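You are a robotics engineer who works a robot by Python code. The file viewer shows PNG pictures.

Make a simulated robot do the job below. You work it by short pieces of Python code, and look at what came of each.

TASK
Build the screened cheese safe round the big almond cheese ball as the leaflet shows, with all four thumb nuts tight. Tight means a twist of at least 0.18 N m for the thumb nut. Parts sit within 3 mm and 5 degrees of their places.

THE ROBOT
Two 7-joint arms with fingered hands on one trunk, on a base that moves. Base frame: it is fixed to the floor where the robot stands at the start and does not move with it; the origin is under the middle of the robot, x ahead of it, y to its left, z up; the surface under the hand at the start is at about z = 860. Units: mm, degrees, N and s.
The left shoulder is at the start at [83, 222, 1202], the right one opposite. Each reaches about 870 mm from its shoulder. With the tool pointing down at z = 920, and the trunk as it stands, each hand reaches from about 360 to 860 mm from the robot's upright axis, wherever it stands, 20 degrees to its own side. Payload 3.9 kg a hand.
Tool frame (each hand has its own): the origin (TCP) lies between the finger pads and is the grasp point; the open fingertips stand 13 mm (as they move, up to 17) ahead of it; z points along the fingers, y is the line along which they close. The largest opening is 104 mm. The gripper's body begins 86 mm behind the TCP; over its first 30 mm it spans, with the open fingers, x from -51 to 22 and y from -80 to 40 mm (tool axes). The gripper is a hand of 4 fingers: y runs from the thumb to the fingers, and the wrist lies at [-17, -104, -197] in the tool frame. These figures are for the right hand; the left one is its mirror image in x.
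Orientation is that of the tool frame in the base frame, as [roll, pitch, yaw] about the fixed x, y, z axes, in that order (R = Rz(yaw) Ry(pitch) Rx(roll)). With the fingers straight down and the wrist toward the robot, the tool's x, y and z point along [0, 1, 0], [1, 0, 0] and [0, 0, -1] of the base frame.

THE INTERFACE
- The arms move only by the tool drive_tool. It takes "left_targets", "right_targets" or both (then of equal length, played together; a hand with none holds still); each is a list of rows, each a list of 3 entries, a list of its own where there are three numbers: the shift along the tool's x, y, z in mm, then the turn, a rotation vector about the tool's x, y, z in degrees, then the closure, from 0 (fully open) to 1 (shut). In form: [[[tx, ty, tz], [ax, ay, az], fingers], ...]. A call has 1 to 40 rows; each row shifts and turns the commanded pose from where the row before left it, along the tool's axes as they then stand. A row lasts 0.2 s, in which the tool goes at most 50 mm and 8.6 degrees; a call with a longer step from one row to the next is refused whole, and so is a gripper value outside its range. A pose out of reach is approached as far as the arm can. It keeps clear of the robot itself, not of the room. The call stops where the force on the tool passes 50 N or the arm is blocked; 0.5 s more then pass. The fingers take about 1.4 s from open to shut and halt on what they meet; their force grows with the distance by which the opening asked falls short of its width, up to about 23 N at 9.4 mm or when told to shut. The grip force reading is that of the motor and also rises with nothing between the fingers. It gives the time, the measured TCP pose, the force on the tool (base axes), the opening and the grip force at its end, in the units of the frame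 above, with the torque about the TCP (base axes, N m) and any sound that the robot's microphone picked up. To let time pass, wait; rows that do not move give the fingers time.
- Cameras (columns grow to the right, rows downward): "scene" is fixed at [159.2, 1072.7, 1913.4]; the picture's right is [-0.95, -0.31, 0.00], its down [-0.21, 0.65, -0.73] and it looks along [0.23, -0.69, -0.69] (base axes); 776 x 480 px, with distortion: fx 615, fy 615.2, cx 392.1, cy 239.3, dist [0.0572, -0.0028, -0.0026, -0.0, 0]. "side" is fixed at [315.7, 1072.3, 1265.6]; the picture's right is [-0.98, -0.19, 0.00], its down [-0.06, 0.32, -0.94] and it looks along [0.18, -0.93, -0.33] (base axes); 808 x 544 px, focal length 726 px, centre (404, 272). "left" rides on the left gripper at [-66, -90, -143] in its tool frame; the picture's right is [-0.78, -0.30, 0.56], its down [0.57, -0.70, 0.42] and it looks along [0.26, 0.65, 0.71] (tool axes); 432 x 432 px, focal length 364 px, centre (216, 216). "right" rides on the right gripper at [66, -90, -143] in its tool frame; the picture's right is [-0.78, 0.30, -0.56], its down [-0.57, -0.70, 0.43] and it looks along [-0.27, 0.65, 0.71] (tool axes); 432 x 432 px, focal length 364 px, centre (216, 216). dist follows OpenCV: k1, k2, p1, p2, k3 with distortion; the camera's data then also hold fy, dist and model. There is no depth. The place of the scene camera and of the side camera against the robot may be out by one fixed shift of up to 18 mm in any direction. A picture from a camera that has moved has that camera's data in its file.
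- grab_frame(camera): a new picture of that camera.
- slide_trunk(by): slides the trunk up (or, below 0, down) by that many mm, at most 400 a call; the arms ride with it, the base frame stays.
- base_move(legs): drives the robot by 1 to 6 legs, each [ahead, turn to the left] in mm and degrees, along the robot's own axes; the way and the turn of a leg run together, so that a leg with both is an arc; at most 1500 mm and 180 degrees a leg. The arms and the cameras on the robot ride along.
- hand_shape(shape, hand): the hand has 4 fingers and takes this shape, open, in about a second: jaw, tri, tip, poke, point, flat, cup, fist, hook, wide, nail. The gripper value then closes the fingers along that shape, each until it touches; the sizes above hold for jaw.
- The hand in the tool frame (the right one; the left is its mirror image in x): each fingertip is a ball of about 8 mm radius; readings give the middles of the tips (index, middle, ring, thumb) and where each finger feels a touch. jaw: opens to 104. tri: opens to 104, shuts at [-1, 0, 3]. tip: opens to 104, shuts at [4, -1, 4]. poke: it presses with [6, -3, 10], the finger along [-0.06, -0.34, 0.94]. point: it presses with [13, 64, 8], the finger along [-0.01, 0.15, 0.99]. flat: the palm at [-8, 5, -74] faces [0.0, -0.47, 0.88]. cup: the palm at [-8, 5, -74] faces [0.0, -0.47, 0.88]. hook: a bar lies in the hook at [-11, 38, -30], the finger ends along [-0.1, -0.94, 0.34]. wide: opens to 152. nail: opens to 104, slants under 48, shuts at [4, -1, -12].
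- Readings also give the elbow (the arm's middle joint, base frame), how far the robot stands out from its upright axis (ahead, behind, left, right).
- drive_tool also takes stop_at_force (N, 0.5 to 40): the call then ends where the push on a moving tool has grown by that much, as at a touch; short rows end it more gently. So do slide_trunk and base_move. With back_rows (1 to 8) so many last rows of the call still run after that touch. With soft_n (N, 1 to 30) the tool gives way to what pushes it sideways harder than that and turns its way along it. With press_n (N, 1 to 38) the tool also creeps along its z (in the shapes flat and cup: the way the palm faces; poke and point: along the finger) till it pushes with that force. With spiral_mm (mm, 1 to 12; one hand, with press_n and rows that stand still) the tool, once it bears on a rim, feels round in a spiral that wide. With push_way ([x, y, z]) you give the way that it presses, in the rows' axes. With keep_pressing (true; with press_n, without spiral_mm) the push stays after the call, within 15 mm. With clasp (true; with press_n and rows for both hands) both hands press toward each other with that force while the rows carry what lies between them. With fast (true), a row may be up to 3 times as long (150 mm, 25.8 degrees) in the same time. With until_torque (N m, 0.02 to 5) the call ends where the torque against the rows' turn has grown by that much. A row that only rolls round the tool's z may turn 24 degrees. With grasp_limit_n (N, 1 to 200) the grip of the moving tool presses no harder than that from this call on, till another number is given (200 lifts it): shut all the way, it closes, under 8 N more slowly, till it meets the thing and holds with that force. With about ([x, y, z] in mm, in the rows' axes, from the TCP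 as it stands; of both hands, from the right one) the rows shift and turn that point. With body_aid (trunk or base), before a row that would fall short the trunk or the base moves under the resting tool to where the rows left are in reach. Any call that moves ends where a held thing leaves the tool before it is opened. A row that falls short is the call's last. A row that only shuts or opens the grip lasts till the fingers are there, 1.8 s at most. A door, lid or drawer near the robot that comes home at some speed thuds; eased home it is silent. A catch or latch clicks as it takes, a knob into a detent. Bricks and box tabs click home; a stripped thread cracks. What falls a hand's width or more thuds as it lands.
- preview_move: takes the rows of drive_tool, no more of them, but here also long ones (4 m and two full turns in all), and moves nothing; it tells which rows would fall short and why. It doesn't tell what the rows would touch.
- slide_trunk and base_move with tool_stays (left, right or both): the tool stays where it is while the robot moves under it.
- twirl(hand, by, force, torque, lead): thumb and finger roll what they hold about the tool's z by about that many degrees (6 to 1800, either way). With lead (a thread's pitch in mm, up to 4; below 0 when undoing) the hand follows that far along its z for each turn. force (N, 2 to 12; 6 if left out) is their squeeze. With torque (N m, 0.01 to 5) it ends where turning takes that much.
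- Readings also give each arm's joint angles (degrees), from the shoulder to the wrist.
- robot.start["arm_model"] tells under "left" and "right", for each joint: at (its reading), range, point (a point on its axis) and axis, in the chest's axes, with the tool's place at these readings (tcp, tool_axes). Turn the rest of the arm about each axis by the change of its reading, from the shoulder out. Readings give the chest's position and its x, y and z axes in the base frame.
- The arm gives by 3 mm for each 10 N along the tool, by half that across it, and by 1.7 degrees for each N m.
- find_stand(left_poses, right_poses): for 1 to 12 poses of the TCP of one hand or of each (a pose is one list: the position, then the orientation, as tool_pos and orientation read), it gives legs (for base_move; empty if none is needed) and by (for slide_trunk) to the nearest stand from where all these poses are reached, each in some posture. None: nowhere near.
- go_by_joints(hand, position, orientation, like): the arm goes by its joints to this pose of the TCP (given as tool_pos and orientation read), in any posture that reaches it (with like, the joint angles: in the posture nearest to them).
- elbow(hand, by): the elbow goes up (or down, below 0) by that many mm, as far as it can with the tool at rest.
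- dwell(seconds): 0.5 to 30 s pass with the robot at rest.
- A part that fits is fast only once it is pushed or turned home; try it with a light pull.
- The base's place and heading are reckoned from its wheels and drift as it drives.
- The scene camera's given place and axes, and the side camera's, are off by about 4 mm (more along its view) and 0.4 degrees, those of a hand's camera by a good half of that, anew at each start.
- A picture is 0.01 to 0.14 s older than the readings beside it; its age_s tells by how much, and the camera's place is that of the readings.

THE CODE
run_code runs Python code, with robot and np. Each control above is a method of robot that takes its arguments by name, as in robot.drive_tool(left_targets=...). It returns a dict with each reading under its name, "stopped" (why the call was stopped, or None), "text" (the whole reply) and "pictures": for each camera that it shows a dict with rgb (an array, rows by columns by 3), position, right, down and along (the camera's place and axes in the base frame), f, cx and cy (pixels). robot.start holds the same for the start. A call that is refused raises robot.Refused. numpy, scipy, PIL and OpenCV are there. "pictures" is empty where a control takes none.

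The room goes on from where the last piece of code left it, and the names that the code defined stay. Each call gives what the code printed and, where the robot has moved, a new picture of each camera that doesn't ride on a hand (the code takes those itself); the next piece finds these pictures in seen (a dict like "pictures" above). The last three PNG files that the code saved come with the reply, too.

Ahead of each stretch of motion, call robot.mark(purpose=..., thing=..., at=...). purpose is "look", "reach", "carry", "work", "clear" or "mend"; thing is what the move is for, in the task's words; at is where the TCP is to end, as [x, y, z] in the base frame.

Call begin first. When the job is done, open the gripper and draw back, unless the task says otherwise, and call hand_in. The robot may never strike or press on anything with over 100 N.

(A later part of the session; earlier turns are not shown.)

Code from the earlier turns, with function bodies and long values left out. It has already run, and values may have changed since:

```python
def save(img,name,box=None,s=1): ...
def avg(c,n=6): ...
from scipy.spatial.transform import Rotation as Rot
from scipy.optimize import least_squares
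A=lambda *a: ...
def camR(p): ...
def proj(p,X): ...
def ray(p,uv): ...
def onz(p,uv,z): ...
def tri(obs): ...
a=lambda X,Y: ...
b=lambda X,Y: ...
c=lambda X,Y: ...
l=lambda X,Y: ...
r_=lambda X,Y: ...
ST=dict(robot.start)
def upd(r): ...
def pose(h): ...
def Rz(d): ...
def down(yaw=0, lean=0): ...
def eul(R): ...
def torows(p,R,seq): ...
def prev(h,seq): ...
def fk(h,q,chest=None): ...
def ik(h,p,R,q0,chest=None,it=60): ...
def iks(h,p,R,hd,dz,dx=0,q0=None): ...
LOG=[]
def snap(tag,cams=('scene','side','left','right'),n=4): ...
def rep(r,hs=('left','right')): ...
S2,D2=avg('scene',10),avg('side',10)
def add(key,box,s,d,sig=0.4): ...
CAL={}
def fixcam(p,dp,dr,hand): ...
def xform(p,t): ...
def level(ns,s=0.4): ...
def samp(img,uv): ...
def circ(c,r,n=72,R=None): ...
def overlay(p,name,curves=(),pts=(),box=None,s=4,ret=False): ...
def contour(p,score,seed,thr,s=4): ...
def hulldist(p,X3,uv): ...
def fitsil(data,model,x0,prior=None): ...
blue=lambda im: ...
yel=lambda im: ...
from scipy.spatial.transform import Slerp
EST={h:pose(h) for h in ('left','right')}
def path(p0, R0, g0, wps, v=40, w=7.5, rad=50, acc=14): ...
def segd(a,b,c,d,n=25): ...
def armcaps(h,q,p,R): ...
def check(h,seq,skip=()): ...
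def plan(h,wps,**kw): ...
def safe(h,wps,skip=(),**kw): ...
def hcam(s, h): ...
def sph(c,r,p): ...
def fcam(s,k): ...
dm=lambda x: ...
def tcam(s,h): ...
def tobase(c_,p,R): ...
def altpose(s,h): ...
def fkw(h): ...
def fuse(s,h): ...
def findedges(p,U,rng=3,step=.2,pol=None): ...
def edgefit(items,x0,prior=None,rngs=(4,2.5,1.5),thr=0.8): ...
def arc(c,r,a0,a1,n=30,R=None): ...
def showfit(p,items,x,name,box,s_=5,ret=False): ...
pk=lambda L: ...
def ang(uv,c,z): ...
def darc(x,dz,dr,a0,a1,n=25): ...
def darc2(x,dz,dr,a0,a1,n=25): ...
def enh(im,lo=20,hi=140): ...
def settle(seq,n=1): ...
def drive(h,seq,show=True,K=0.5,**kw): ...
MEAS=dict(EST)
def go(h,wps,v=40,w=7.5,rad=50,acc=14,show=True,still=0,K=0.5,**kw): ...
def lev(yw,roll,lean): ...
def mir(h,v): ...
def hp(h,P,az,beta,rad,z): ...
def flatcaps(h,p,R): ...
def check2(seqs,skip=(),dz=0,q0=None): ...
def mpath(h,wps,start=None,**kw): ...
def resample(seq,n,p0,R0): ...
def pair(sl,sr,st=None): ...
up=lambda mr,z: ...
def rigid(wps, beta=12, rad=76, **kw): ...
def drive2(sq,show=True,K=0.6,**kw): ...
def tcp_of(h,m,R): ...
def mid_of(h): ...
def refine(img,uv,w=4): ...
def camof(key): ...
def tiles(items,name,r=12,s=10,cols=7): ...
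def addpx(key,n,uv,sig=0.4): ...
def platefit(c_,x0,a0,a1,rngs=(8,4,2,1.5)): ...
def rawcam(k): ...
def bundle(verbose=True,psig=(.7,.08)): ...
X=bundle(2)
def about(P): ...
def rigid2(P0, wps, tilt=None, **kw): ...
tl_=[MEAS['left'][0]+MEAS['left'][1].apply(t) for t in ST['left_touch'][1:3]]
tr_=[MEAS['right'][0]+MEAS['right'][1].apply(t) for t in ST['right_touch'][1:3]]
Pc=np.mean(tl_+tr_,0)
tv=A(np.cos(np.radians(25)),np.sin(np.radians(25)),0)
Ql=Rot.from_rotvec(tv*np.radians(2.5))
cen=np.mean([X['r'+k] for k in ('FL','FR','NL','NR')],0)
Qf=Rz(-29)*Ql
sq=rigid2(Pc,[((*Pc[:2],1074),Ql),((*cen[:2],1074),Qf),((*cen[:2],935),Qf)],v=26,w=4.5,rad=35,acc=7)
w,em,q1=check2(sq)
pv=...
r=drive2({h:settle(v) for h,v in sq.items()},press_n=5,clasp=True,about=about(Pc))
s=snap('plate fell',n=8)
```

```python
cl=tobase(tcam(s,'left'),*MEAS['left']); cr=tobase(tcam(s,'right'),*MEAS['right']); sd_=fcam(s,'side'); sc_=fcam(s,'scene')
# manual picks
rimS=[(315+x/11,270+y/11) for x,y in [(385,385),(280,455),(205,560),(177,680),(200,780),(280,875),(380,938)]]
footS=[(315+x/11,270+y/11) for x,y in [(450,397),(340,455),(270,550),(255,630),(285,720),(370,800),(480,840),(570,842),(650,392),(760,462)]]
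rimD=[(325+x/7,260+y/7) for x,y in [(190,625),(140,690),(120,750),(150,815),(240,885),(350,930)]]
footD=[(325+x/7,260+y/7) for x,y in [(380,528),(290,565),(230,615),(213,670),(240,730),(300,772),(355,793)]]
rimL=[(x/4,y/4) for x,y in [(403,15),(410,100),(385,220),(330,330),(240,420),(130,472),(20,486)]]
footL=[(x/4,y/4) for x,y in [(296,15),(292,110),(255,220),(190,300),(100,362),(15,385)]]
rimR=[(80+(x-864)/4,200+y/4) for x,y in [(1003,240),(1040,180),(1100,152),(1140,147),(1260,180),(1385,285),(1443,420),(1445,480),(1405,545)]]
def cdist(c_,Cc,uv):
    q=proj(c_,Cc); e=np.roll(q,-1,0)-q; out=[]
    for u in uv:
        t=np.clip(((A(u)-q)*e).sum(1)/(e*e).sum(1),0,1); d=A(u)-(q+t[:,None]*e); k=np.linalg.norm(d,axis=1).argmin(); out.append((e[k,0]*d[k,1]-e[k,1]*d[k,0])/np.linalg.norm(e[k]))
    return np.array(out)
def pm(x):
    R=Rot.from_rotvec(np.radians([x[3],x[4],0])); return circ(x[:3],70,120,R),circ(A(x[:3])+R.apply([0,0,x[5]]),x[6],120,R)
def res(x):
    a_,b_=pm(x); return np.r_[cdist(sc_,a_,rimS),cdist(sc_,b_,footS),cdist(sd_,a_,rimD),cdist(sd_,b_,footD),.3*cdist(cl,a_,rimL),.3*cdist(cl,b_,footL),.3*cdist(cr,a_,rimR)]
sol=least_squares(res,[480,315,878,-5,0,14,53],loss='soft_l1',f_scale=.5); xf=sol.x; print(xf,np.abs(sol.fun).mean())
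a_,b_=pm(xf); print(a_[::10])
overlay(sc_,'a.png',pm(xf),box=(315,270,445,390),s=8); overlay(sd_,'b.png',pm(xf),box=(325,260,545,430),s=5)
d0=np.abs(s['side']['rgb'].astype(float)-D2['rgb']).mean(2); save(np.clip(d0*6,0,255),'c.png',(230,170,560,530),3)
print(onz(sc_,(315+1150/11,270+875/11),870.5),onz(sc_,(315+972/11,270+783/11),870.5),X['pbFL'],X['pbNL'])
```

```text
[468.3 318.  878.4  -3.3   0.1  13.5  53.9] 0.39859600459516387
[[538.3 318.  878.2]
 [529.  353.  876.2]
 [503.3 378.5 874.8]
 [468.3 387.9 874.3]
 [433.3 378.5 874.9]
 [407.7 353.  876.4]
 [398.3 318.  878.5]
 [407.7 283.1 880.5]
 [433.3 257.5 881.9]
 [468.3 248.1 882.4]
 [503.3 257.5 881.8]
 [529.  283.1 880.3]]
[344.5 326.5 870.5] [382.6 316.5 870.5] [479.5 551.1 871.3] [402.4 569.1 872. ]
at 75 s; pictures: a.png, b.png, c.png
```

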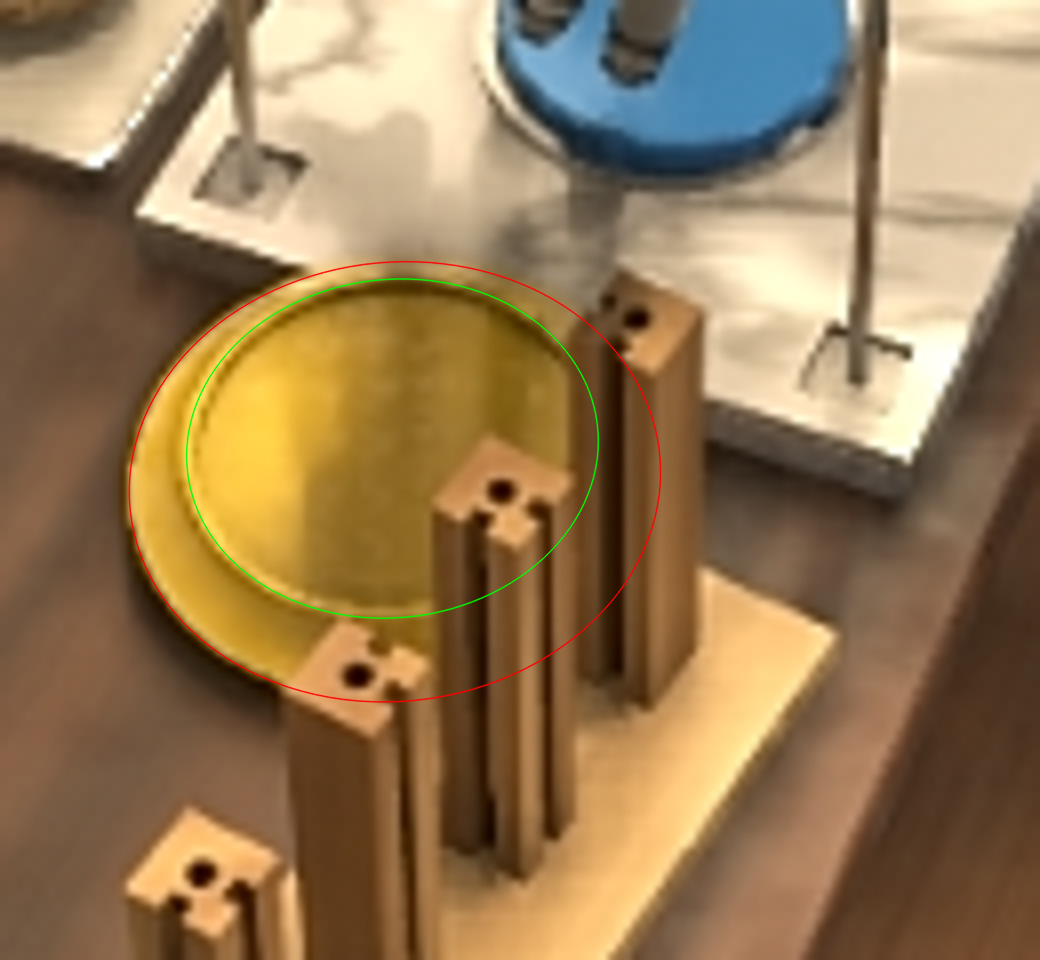

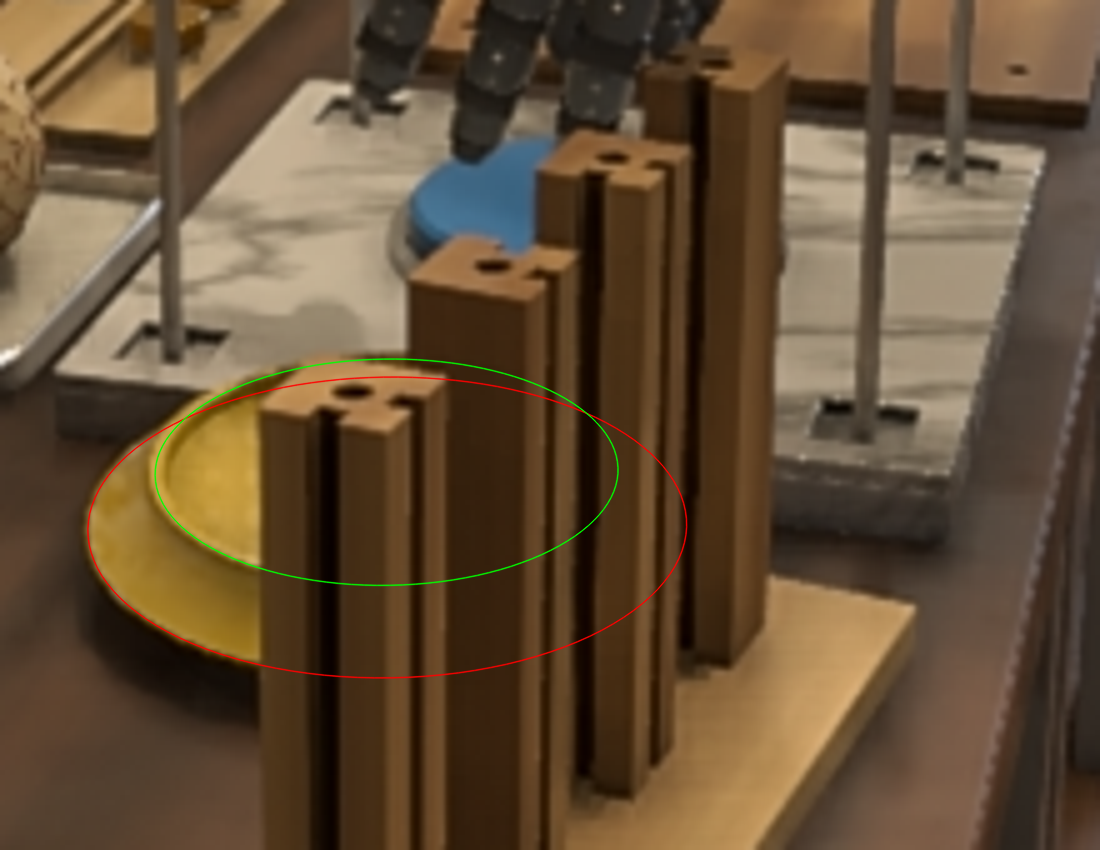

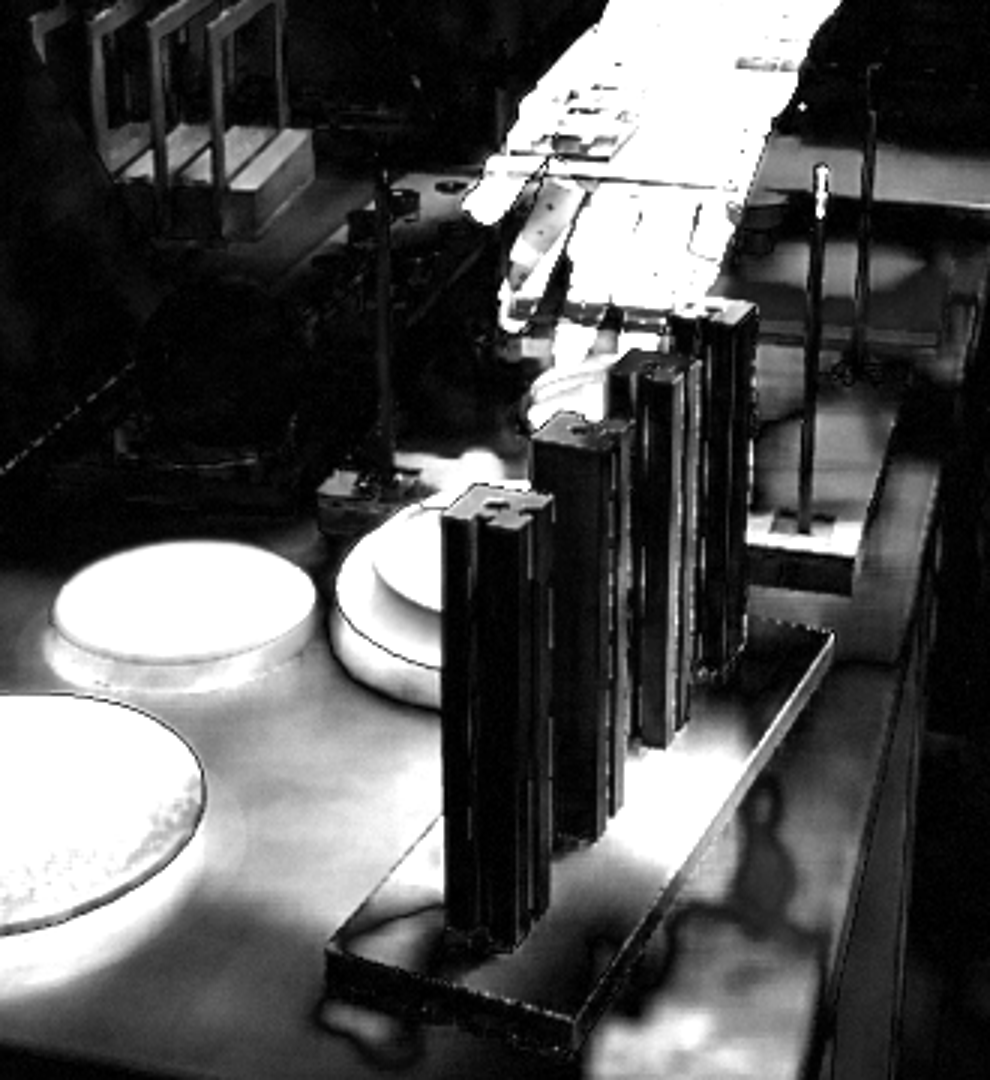

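```python
for k in ('left_touch','right_touch'): ST.pop(k,None)
_upd=upd
def upd(r):
    for k in ('left_touch','right_touch'): ST.pop(k,None)
    return _upd(r)
pc=A(468.3,318,0); az=12; ea=A(np.cos(np.radians(az)),np.sin(np.radians(az)),0); Rp=down(az,-38)
pL,RL=EST['left']; pR,RR=EST['right']
hov=pc+ea*62+A(0,0,1035)
sl=plan('left',[(pL+A(0,8,135),RL,0),(hov+A(0,0,110),Rp,0),(hov,Rp,0)],v=36,w=7.5,rad=40)
sr=plan('right',[(pR+A(0,-8,140),RR,0),(A(590,-70,1130),down(55),0)],v=36,w=7.5,rad=40)
sq=pair(sl,sr); w,em,q1=check2(sq); print(len(sq['left']),w,em,q1)
pv=robot.preview_move(left_targets=torows(*EST['left'],sq['left']),right_targets=torows(*EST['right'],sq['right']))['text']; print(pv)
if pv.startswith('every') and w[0][0][0]>12:
    robot.mark(purpose='mend',thing='yellow plate',at=hov.tolist())
    r=drive2(sq)
    r=rep(robot.hand_shape(shape='tri',hand='left'),('left',)); print(r['left_fingertips'])
    s=snap('over fallen plate'); save(np.hstack([s['left']['rgb'],s['right']['rgb']]),'a.png',s=2)
```

```text
27 [((23, 'rodNR', 0), ('r', 'palmR')), ((27, 'rodFL', 1), ('l', 'thumb')), ((27, 'rodFR', 1), ('r', 'thumb')), ((28, 'rodNL', 0), ('l', 'palmR')), ((31, 'rodNR', 0), ('r', 'hand')), ((33, 'rodFR', 9), ('r', 'ring'))] {'left': np.float64(0.2), 'right': np.float64(0.1)} {'left': array([ 55.1,  25.9, -41.7,  69.6,  54.5, -99.1,  31.3]), 'right': array([ 10.7,  55.8,  -3.1, 124.3,  64.3, -77.8,   1.5])}
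every row is in reach
left fingertips at the last pose, as now bent (base frame): [[619.0, 332.0, 996.0], [613.0, 360.0, 985.0], [608.0, 387.0, 996.0], [608.0, 304.0, 1038.0]]
right fingertips at the last pose, as now bent (base frame): [[631.0, 15.0, 1151.0], [660.0, 10.0, 1149.0], [678.0, -14.0, 1153.0], [589.0, -1.0, 1177.0]]
t 80.8 stopped: None
  left [529.2, 329.2, 1035.0] [-142.1, 0.1, 102.0] F [-0.8, -0.3, 1.3] T [-0.01, 0.03, -0.03] w 96.1 g 0.1 el [214.0, 411.5, 1264.9] q [62.4, 33.9, -57.1, 72.0, 69.6, -91.0, 36.4]
  right [590.8, -69.7, 1129.5] [-179.8, -0.3, 144.5] F [-0.9, 0.1, -0.9] T [0.0, 0.01, 0.0] w 0.0 g 0.1 el [295.2, -373.5, 1187.0] q [10.6, 54.5, -2.3, 124.2, 63.6, -79.1, 1.4]
    left joints allow a turn about the tool's z of : [60.0, -70.0]
    right joints allow a turn about the tool's z of : [80.0, -190.0]
   left fused [ 529.52  329.43 1034.74] meas-target [ 0.57 -1.46 -0.26] [-0.05 -0.15 -0.04]
   right fused [ 589.92  -69.74 1129.37] meas-target [-0.08  0.26 -0.63] [-0.01  0.33 -0.48]
t 81.7 stopped: None
  left [529.2, 329.3, 1035.2] [-142.1, 0.1, 102.0] F [0.2, -0.5, 0.2] T [-0.01, 0.03, -0.01] w 100.2 g 0.0 el [214.0, 411.5, 1264.9] q [62.3, 34.0, -57.1, 72.1, 69.5, -91.0, 36.4]
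[[-12.8, 60.5, 2.2], [10.6, 62.8, 3.7], [30.0, -7.5, -50.6], [-8.6, -51.9, 4.3]]
at 82 s; pictures: scene, side, a.png
```

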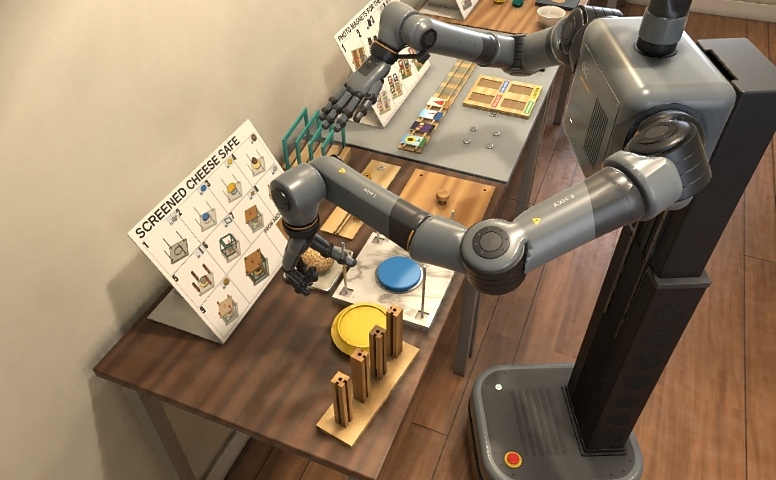

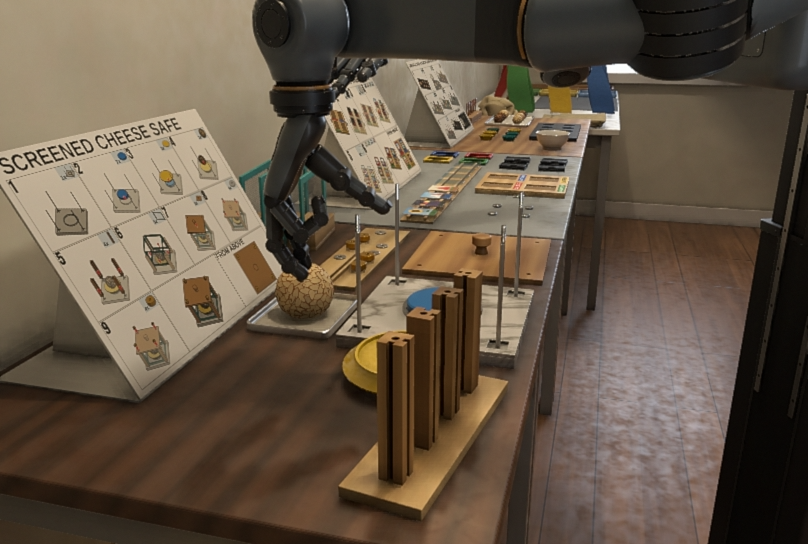

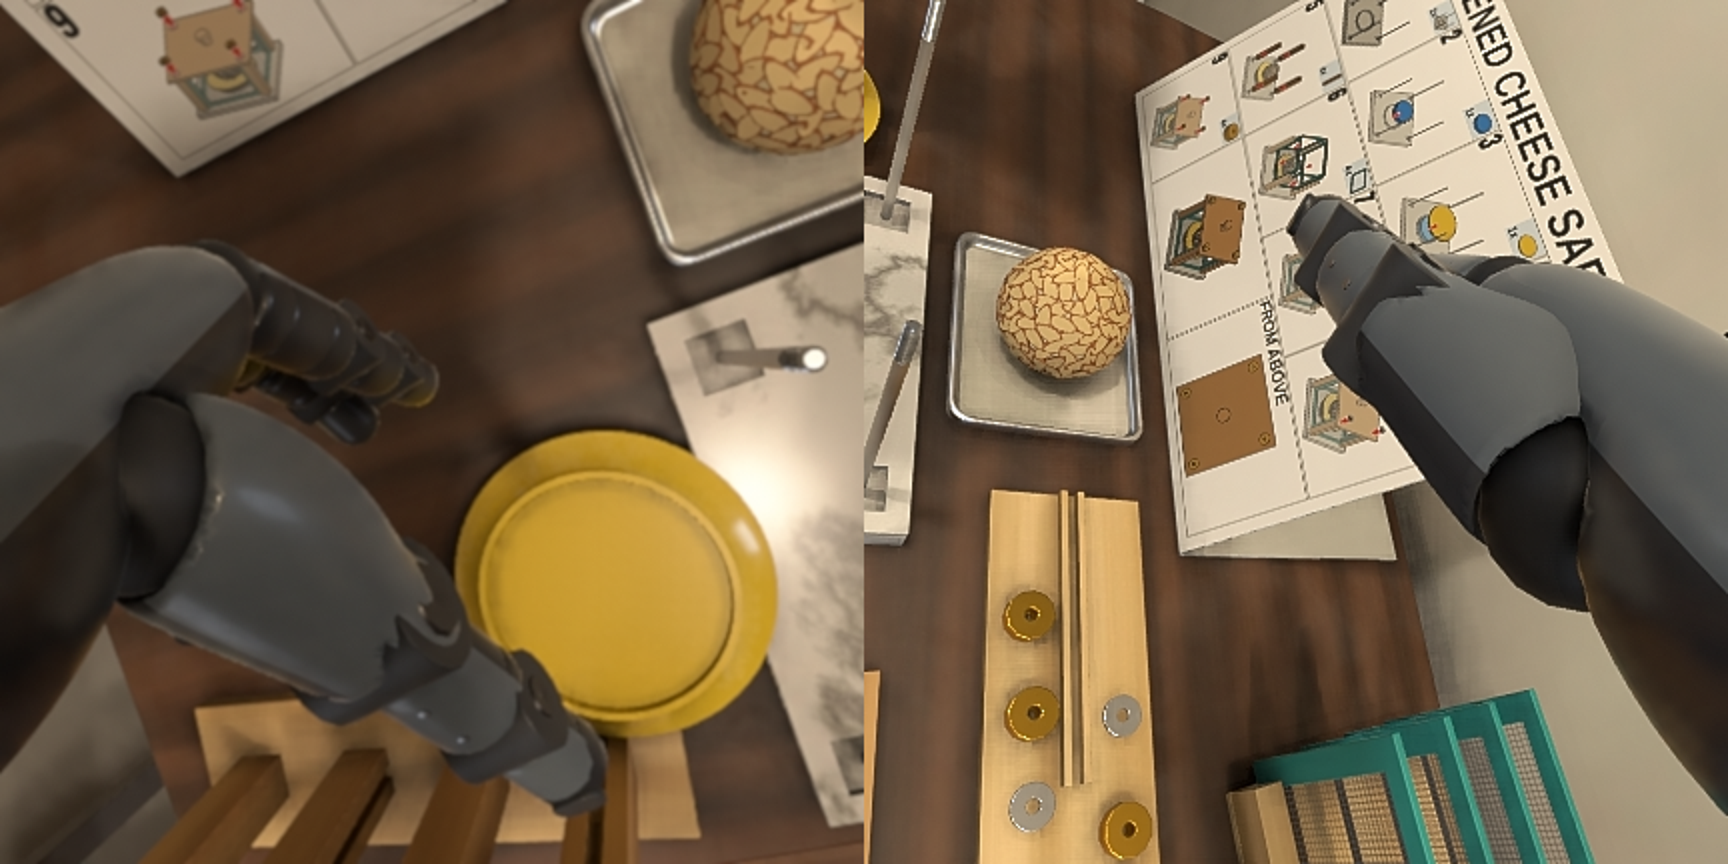

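```python
i=len(LOG)-1; print(i)
cand=[(key,n,proj(camof(key),CAL['X'][n])) for key,ns in [((i,'left'),['LBL','sFL','bFL','rFL','pbFL']),((i,'right'),['sFL','bFL','rFR','sFR','tFL','tNL','nut4','nut3','nut2','w4','w3','LBL','LBR','foot','Aa','Ab','Ac','Ad','s1L','s2L','s3L','s4L','lFL'])] for n in ns]
tiles(cand,'a.png',r=10,s=12,cols=7)
cl=camof((i,'left'))
def pa(x,dz,r,a0,a1,n=30):
    R=Rot.from_rotvec(np.radians([x[3],x[4],0])); return arc(A(x[:3])+R.apply([0,0,dz]),r,a0,a1,n,R)
sd_=fcam(s,'side'); sc_=fcam(s,'scene')
its=[(cl,lambda x:pa(x,0,70,-150,70,50)),(sd_,lambda x:pa(x,-1.5,70,15,70)),(sc_,lambda x:pa(x,-1,70,-40,70))]
xq,e=edgefit(its,xf[:5],rngs=(5,3,1.5)); print(xq,e,edgefit.sd)
overlay(cl,'b.png',[pa(xq,0,70,0,360,90),pa(xq,13.5,54,0,360,90),pa(xq,13.5,51,0,360,90),pa(xq,10,51,0,360,90)],box=(215,200,405,380),s=8)
```

```text
26
[469.1 317.6 879.4  -2.8   0.7] 0.21740819737144787 [0.1 0.2 0.5 0.4 0.5]
at 82 s; pictures: a.png, b.png
```

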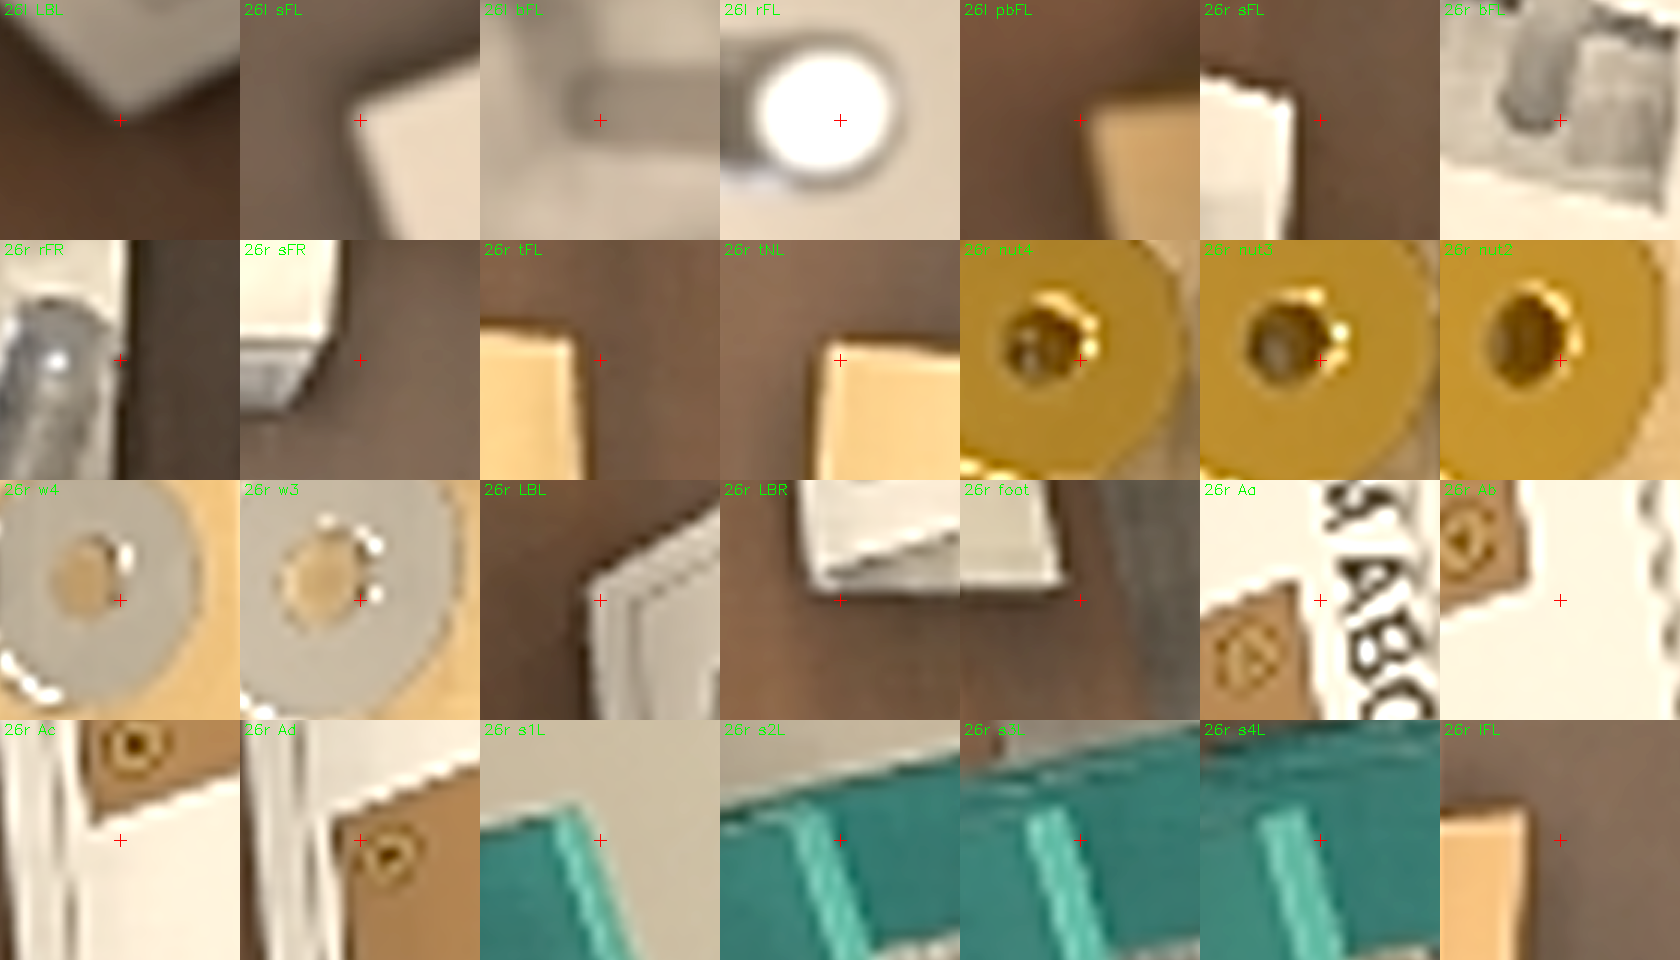

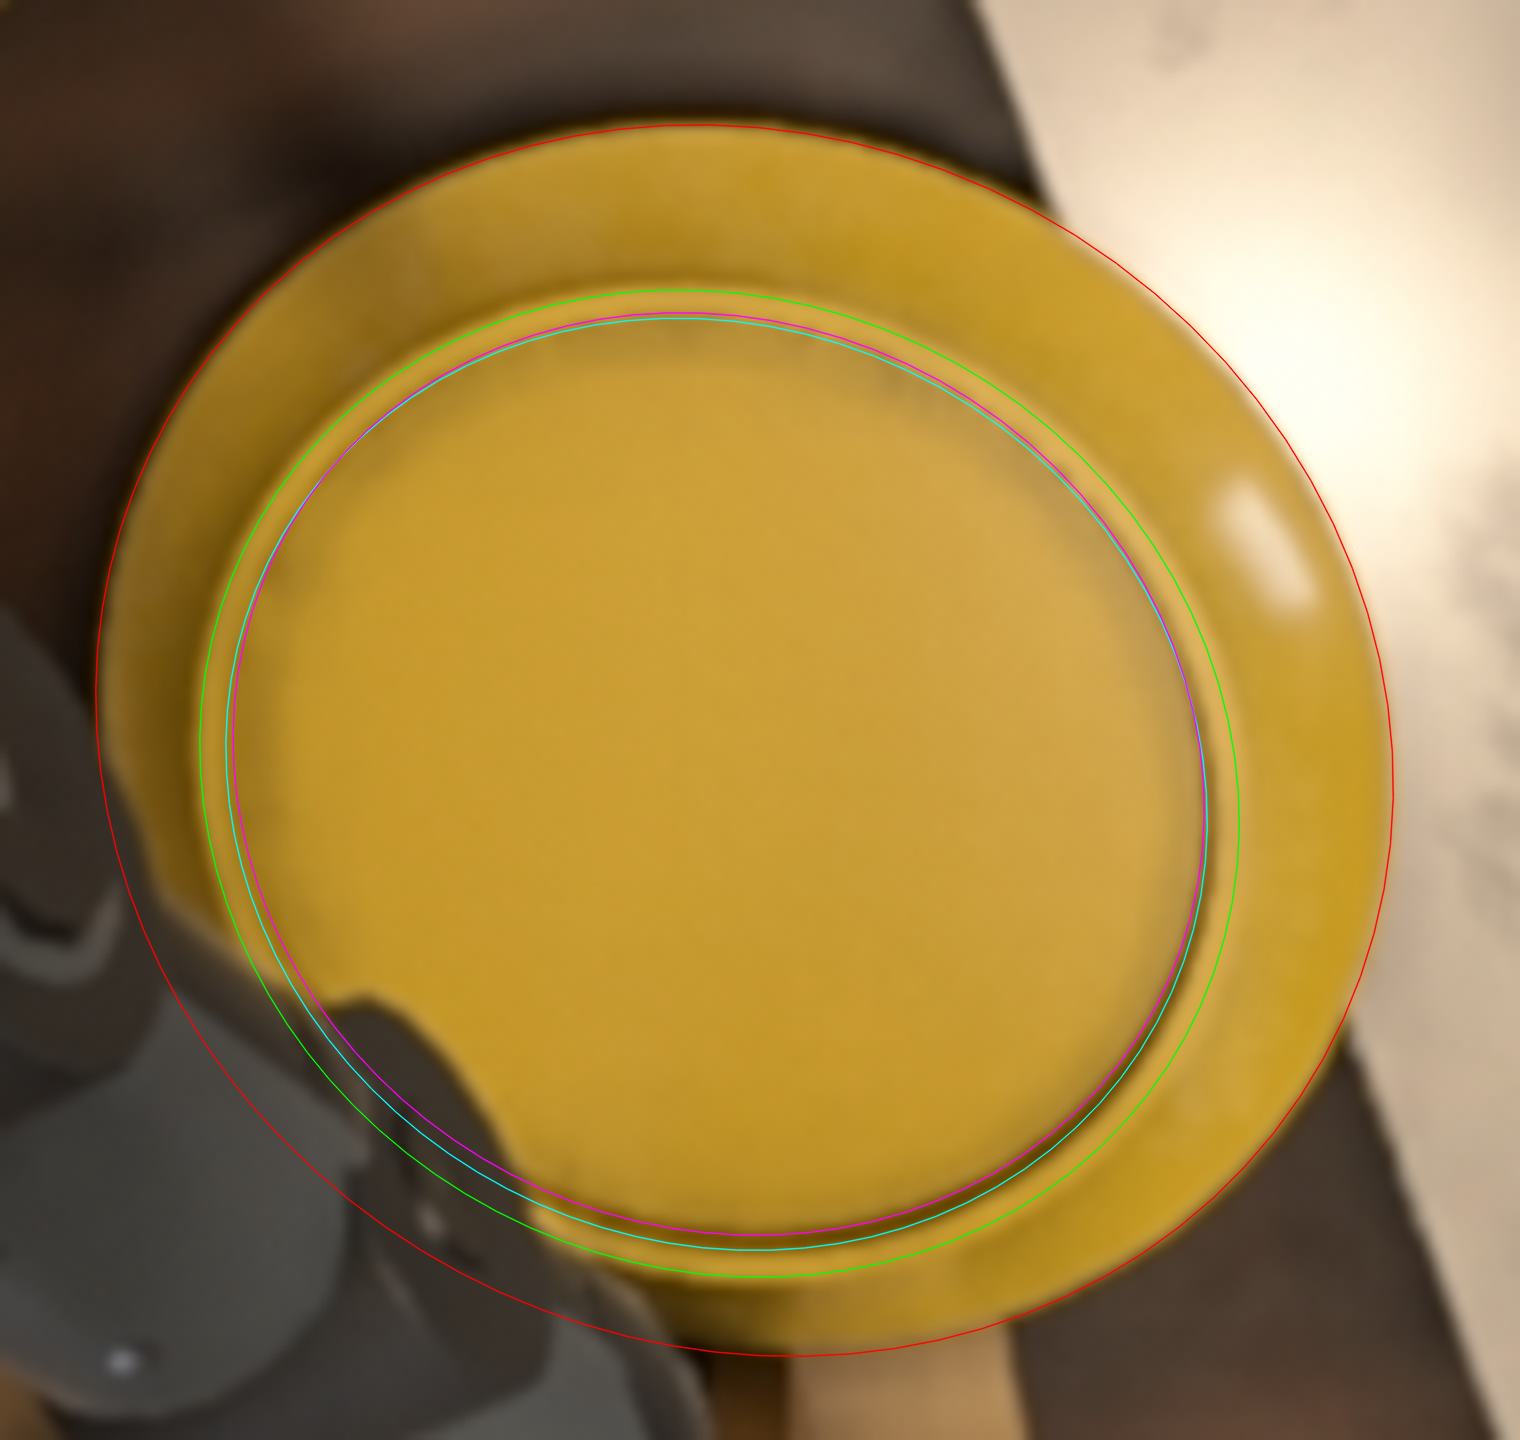

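```python
def tiles_add(cand,picks,s=12,r=10,sig=0.4):
    for (key,n,u),d in zip(cand,picks):
        if d is not None: addpx(key,n,u+(A(d)%(2*r*s)-r*s)/s,sig)
tiles_add(cand,[(120,120),(346,107),(603,104),(824,110),None,(1297,98),(1532,102),(62,335),(331,339),(574,336),(826,339),(1048,341),(1290,341),(1530,338),(88,577),(322,578),(585,585),(811,591),(1066,585),(1299,577),(1533,585),(89,825),(330,818),(565,812),(806,813),(1045,813),(1280,815),(1528,809)])
pc=A(468.8,317.8,0)
p1=pc+ea*62.5+A(0,0,890.6)
wps=[(p1+A(0,0,60),Rp,0.62),(p1+A(0,0,5),Rp,0.62)]
if safe('left',wps,skip=('rodFL',),v=30):
    robot.mark(purpose='mend',thing='yellow plate',at=p1.tolist())
    r=go('left',wps,v=30,still=1,K=.8); print(r['left_fingertips'])
    s=snap('at fallen plate'); p,R=MEAS['left']; sd_=fcam(s,'side'); cl=camof((len(LOG)-1,'left'))
    tips=[p+R.apply(t) for t in s['tipsL']]; print([((t-pc)@ea,t[2]) for t in tips])
    overlay(sd_,'a.png',[sph(t,7,sd_) for t in tips],box=(270,270,420,410),s=9)
    overlay(cl,'b.png',[pa(xq,0,70,0,360,90),pa(xq,13.5,54.5,0,360,90)]+[sph(t,7,cl) for t in tips],s=3)
```

```text
check ({'upper': (198, 'rodNL'), 'fore': (102, 'post4'), 'hand': (111, 'post3'), 'cam': (142, 'ball')}, np.float64(0.1), array([ 58.,  22., -64.,  50.,  66., -75.,  28.])) every row is in reach
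t 83.6 stopped: None
  left [526.3, 332.9, 895.1] [-142.1, 0.0, 102.0] F [-0.4, -1.0, -0.2] T [0.01, -0.01, -0.01] w 38.5 g 0.0 el [223.3, 367.7, 1214.8] q [56.8, 22.2, -62.6, 51.2, 64.2, -75.9, 28.4]
    left joints allow a turn about the tool's z of : [30.0, -40.0]
  fused [526.27 332.45 895.52] meas-target [-3.66  1.66 -0.08] [ 0.05 -0.1  -0.06] rows 8
[[-9.6, 28.0, 3.8], [11.2, 27.9, 4.8], [30.3, -6.3, -53.5], [0.2, -28.6, 3.1]]
[(np.float64(79.01629555692485), np.float64(875.3197373851833)), (np.float64(78.34636097577993), np.float64(874.6031832715099)), (np.float64(87.18783744289999), np.float64(941.6263603876442)), (np.float64(34.79194608917749), np.float64(910.6419801444235))]
at 84 s; pictures: scene, side, a.png, b.png
```

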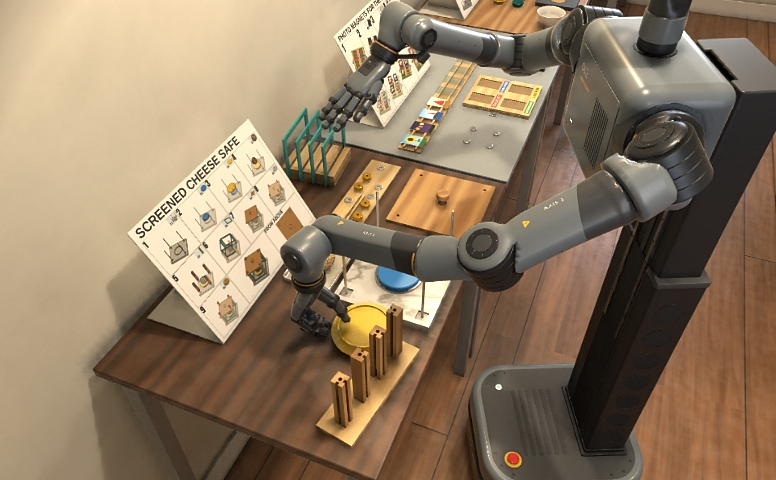

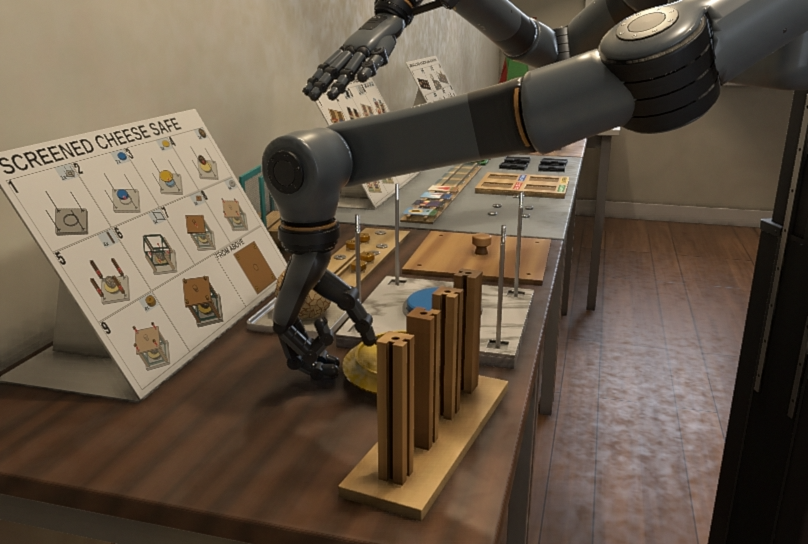

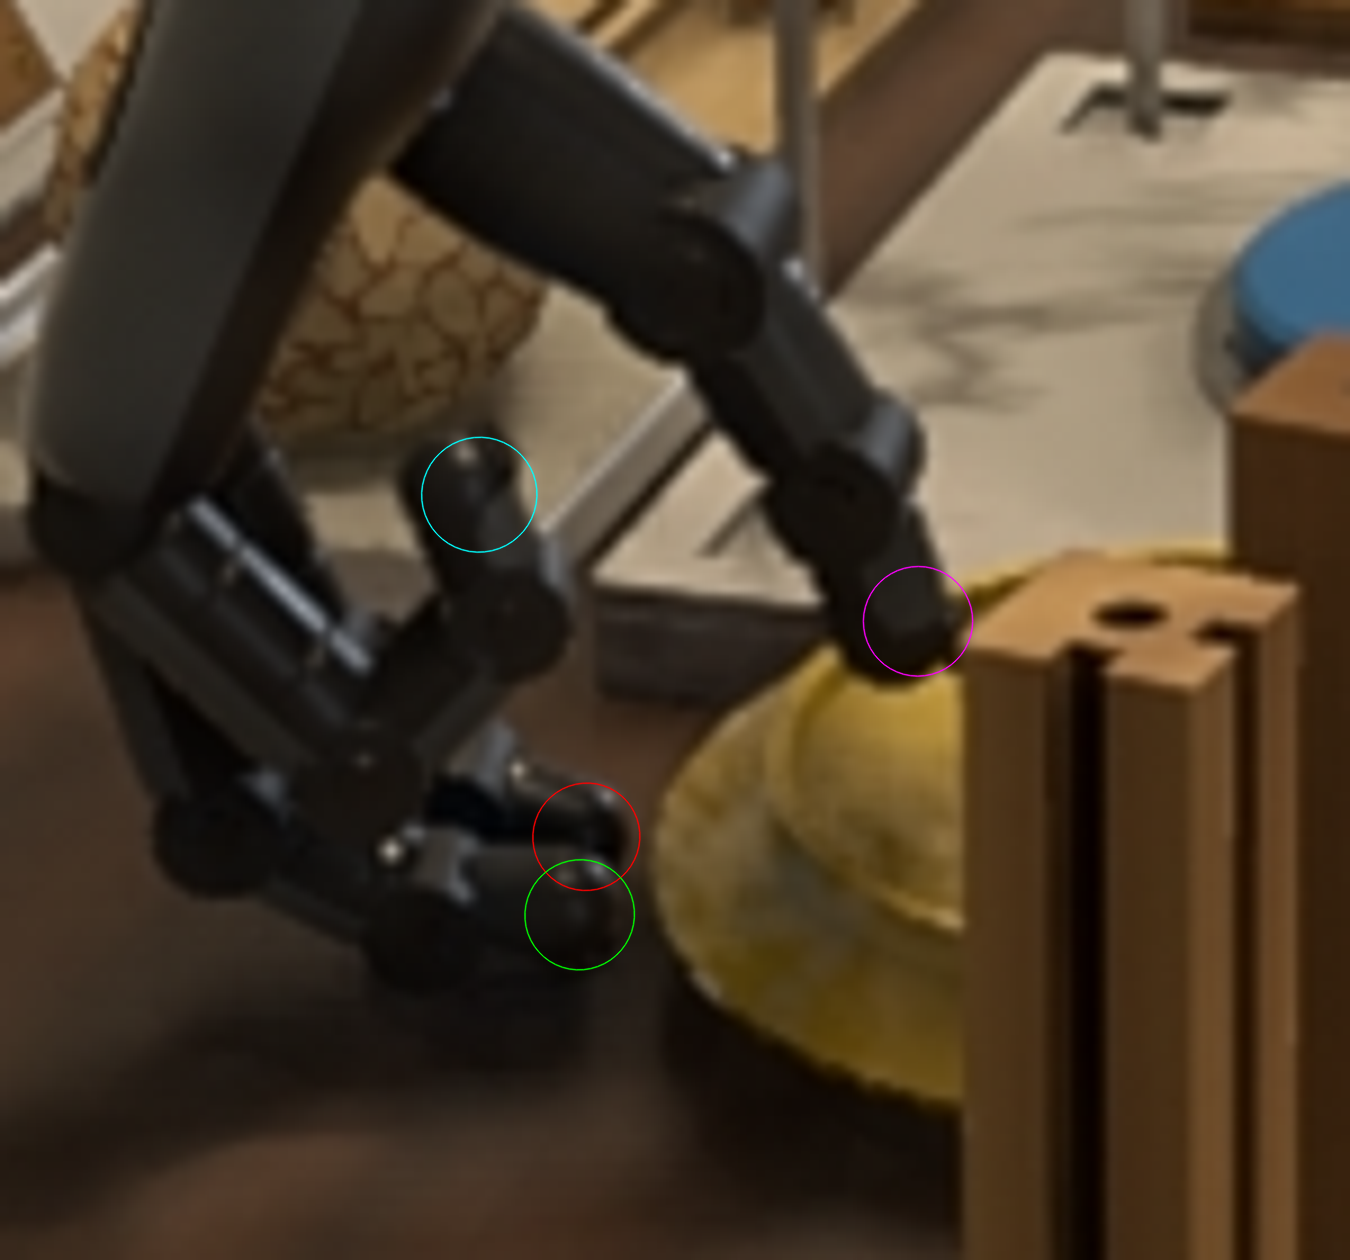

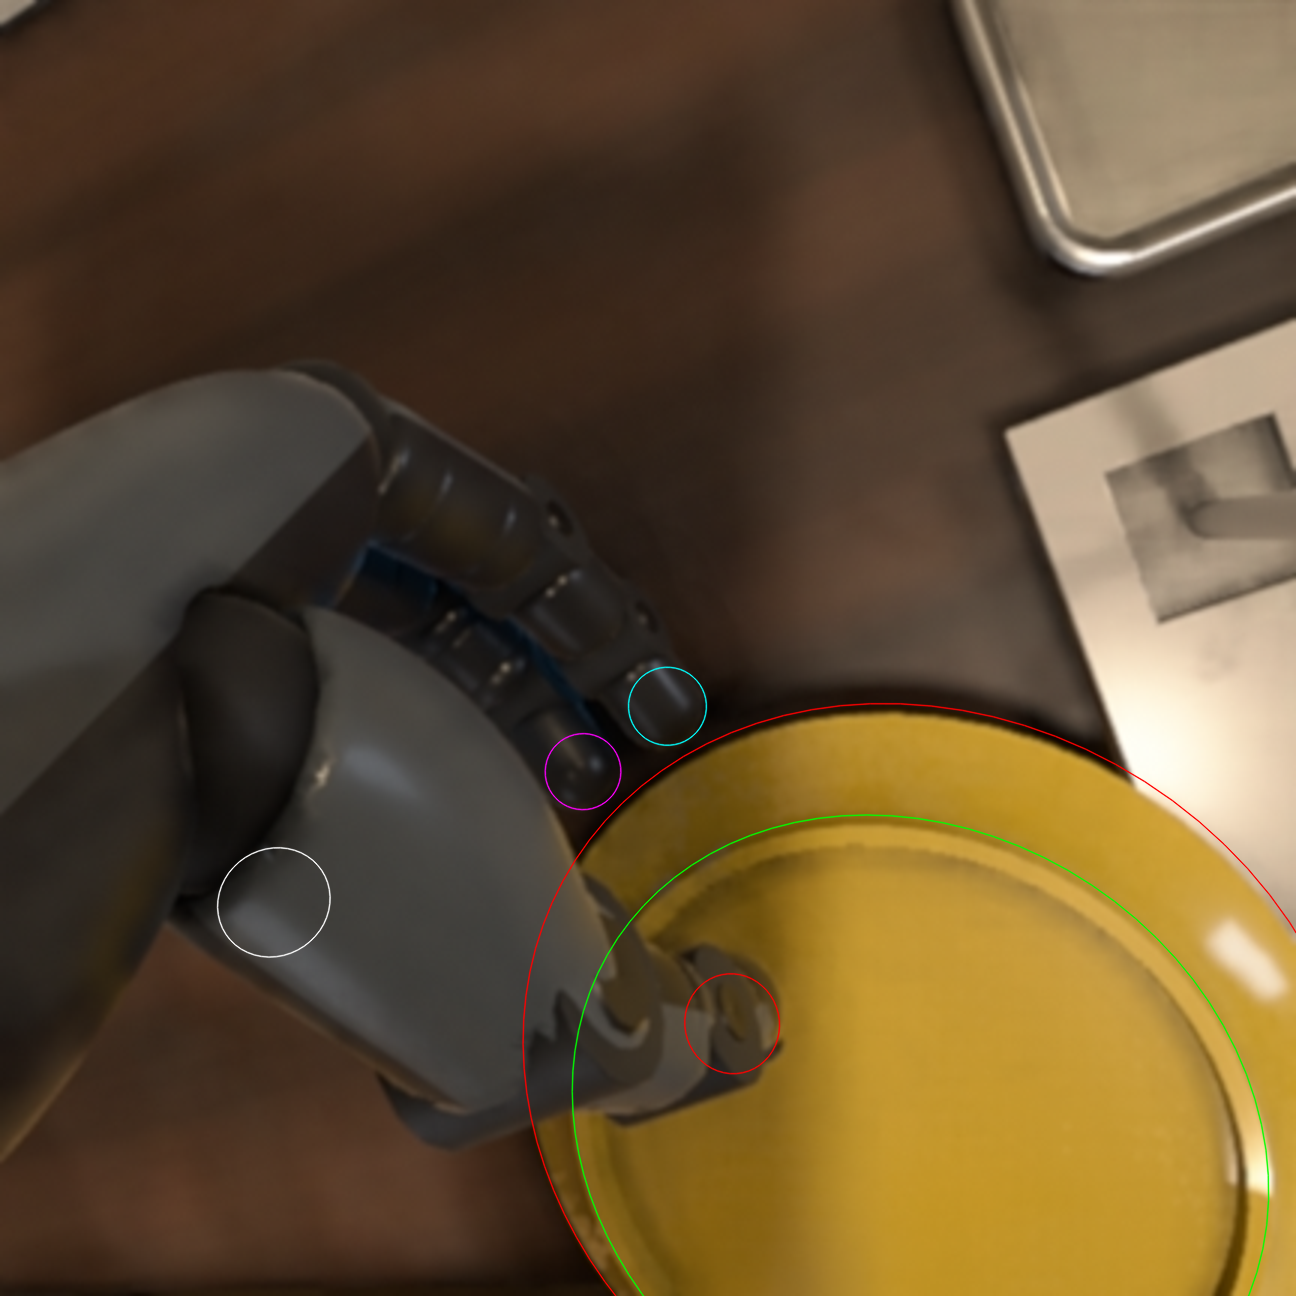

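```python
az=-12; ea=A(np.cos(np.radians(az)),np.sin(np.radians(az)),0); Rp=down(az,-28); p0,R0=EST['left']
p1=pc+ea*52.5+A(0,0,890.2)
mid=Slerp([0,1],Rot.concatenate([R0,Rp]))(.5)
seq=plan('left',[((p0+p1)/2+A(3,0,9),mid,0.55),(p1+A(0,0,5),Rp,0.5)],v=14,w=6,rad=10,acc=6)+[(p1+A(0,0,2),Rp,.5),(p1,Rp,.5),(p1,Rp,.5)]
print(check('left',seq))
robot.mark(purpose='mend',thing='yellow plate',at=p1.tolist())
r=drive('left',seq,K=.8); print(r['left_fingertips'])
def lookL(box=(270,270,420,410),s_=8):
    global s,tips
    s=snap('plate flip',n=3); p,R=MEAS['left']; sd_=fcam(s,'side'); cl=camof((len(LOG)-1,'left'))
    tips=[p+R.apply(t) for t in s['tipsL']]; print([np.round([(t-pc)@ea,t[2]],1) for t in tips])
    overlay(sd_,'a.png',[],box=box,s=s_); overlay(cl,'b.png',[pa(xq,0,70,0,360,90)],s=2.5)
lookL()
```

```text
({'upper': (201, 'rodNL'), 'fore': (74, 'rodFL'), 'hand': (43, 'rodFL'), 'cam': (16, 'rodFL')}, np.float64(0.2), array([ 51.,  30., -65.,  70.,  59., -68.,  16.]))
t 85.8 stopped: None
  left [522.0, 306.9, 890.1] [-151.8, 0.0, 78.1] F [-0.1, -0.1, 0.8] T [-0.05, -0.02, -0.01] w 50.4 g 0.0 el [193.9, 394.4, 1205.6] q [52.2, 29.4, -65.9, 69.7, 59.5, -67.6, 16.6]
    left joints allow a turn about the tool's z of : [40.0, -90.0]
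  fused [522.01 306.22 890.2 ] meas-target [ 1.85 -0.66 -0.  ] [0.05 0.18 0.1 ] rows 10
[[-10.9, 32.8, 3.8], [11.5, 33.7, 4.1], [30.3, -6.3, -53.5], [0.2, -33.8, 3.2]]
[array([ 81.6, 871.4]), array([ 82.2, 870.7]), array([ 74.1, 940.3]), array([ 23.1, 903.3])]
at 86 s; pictures: scene, side, a.png, b.png
```

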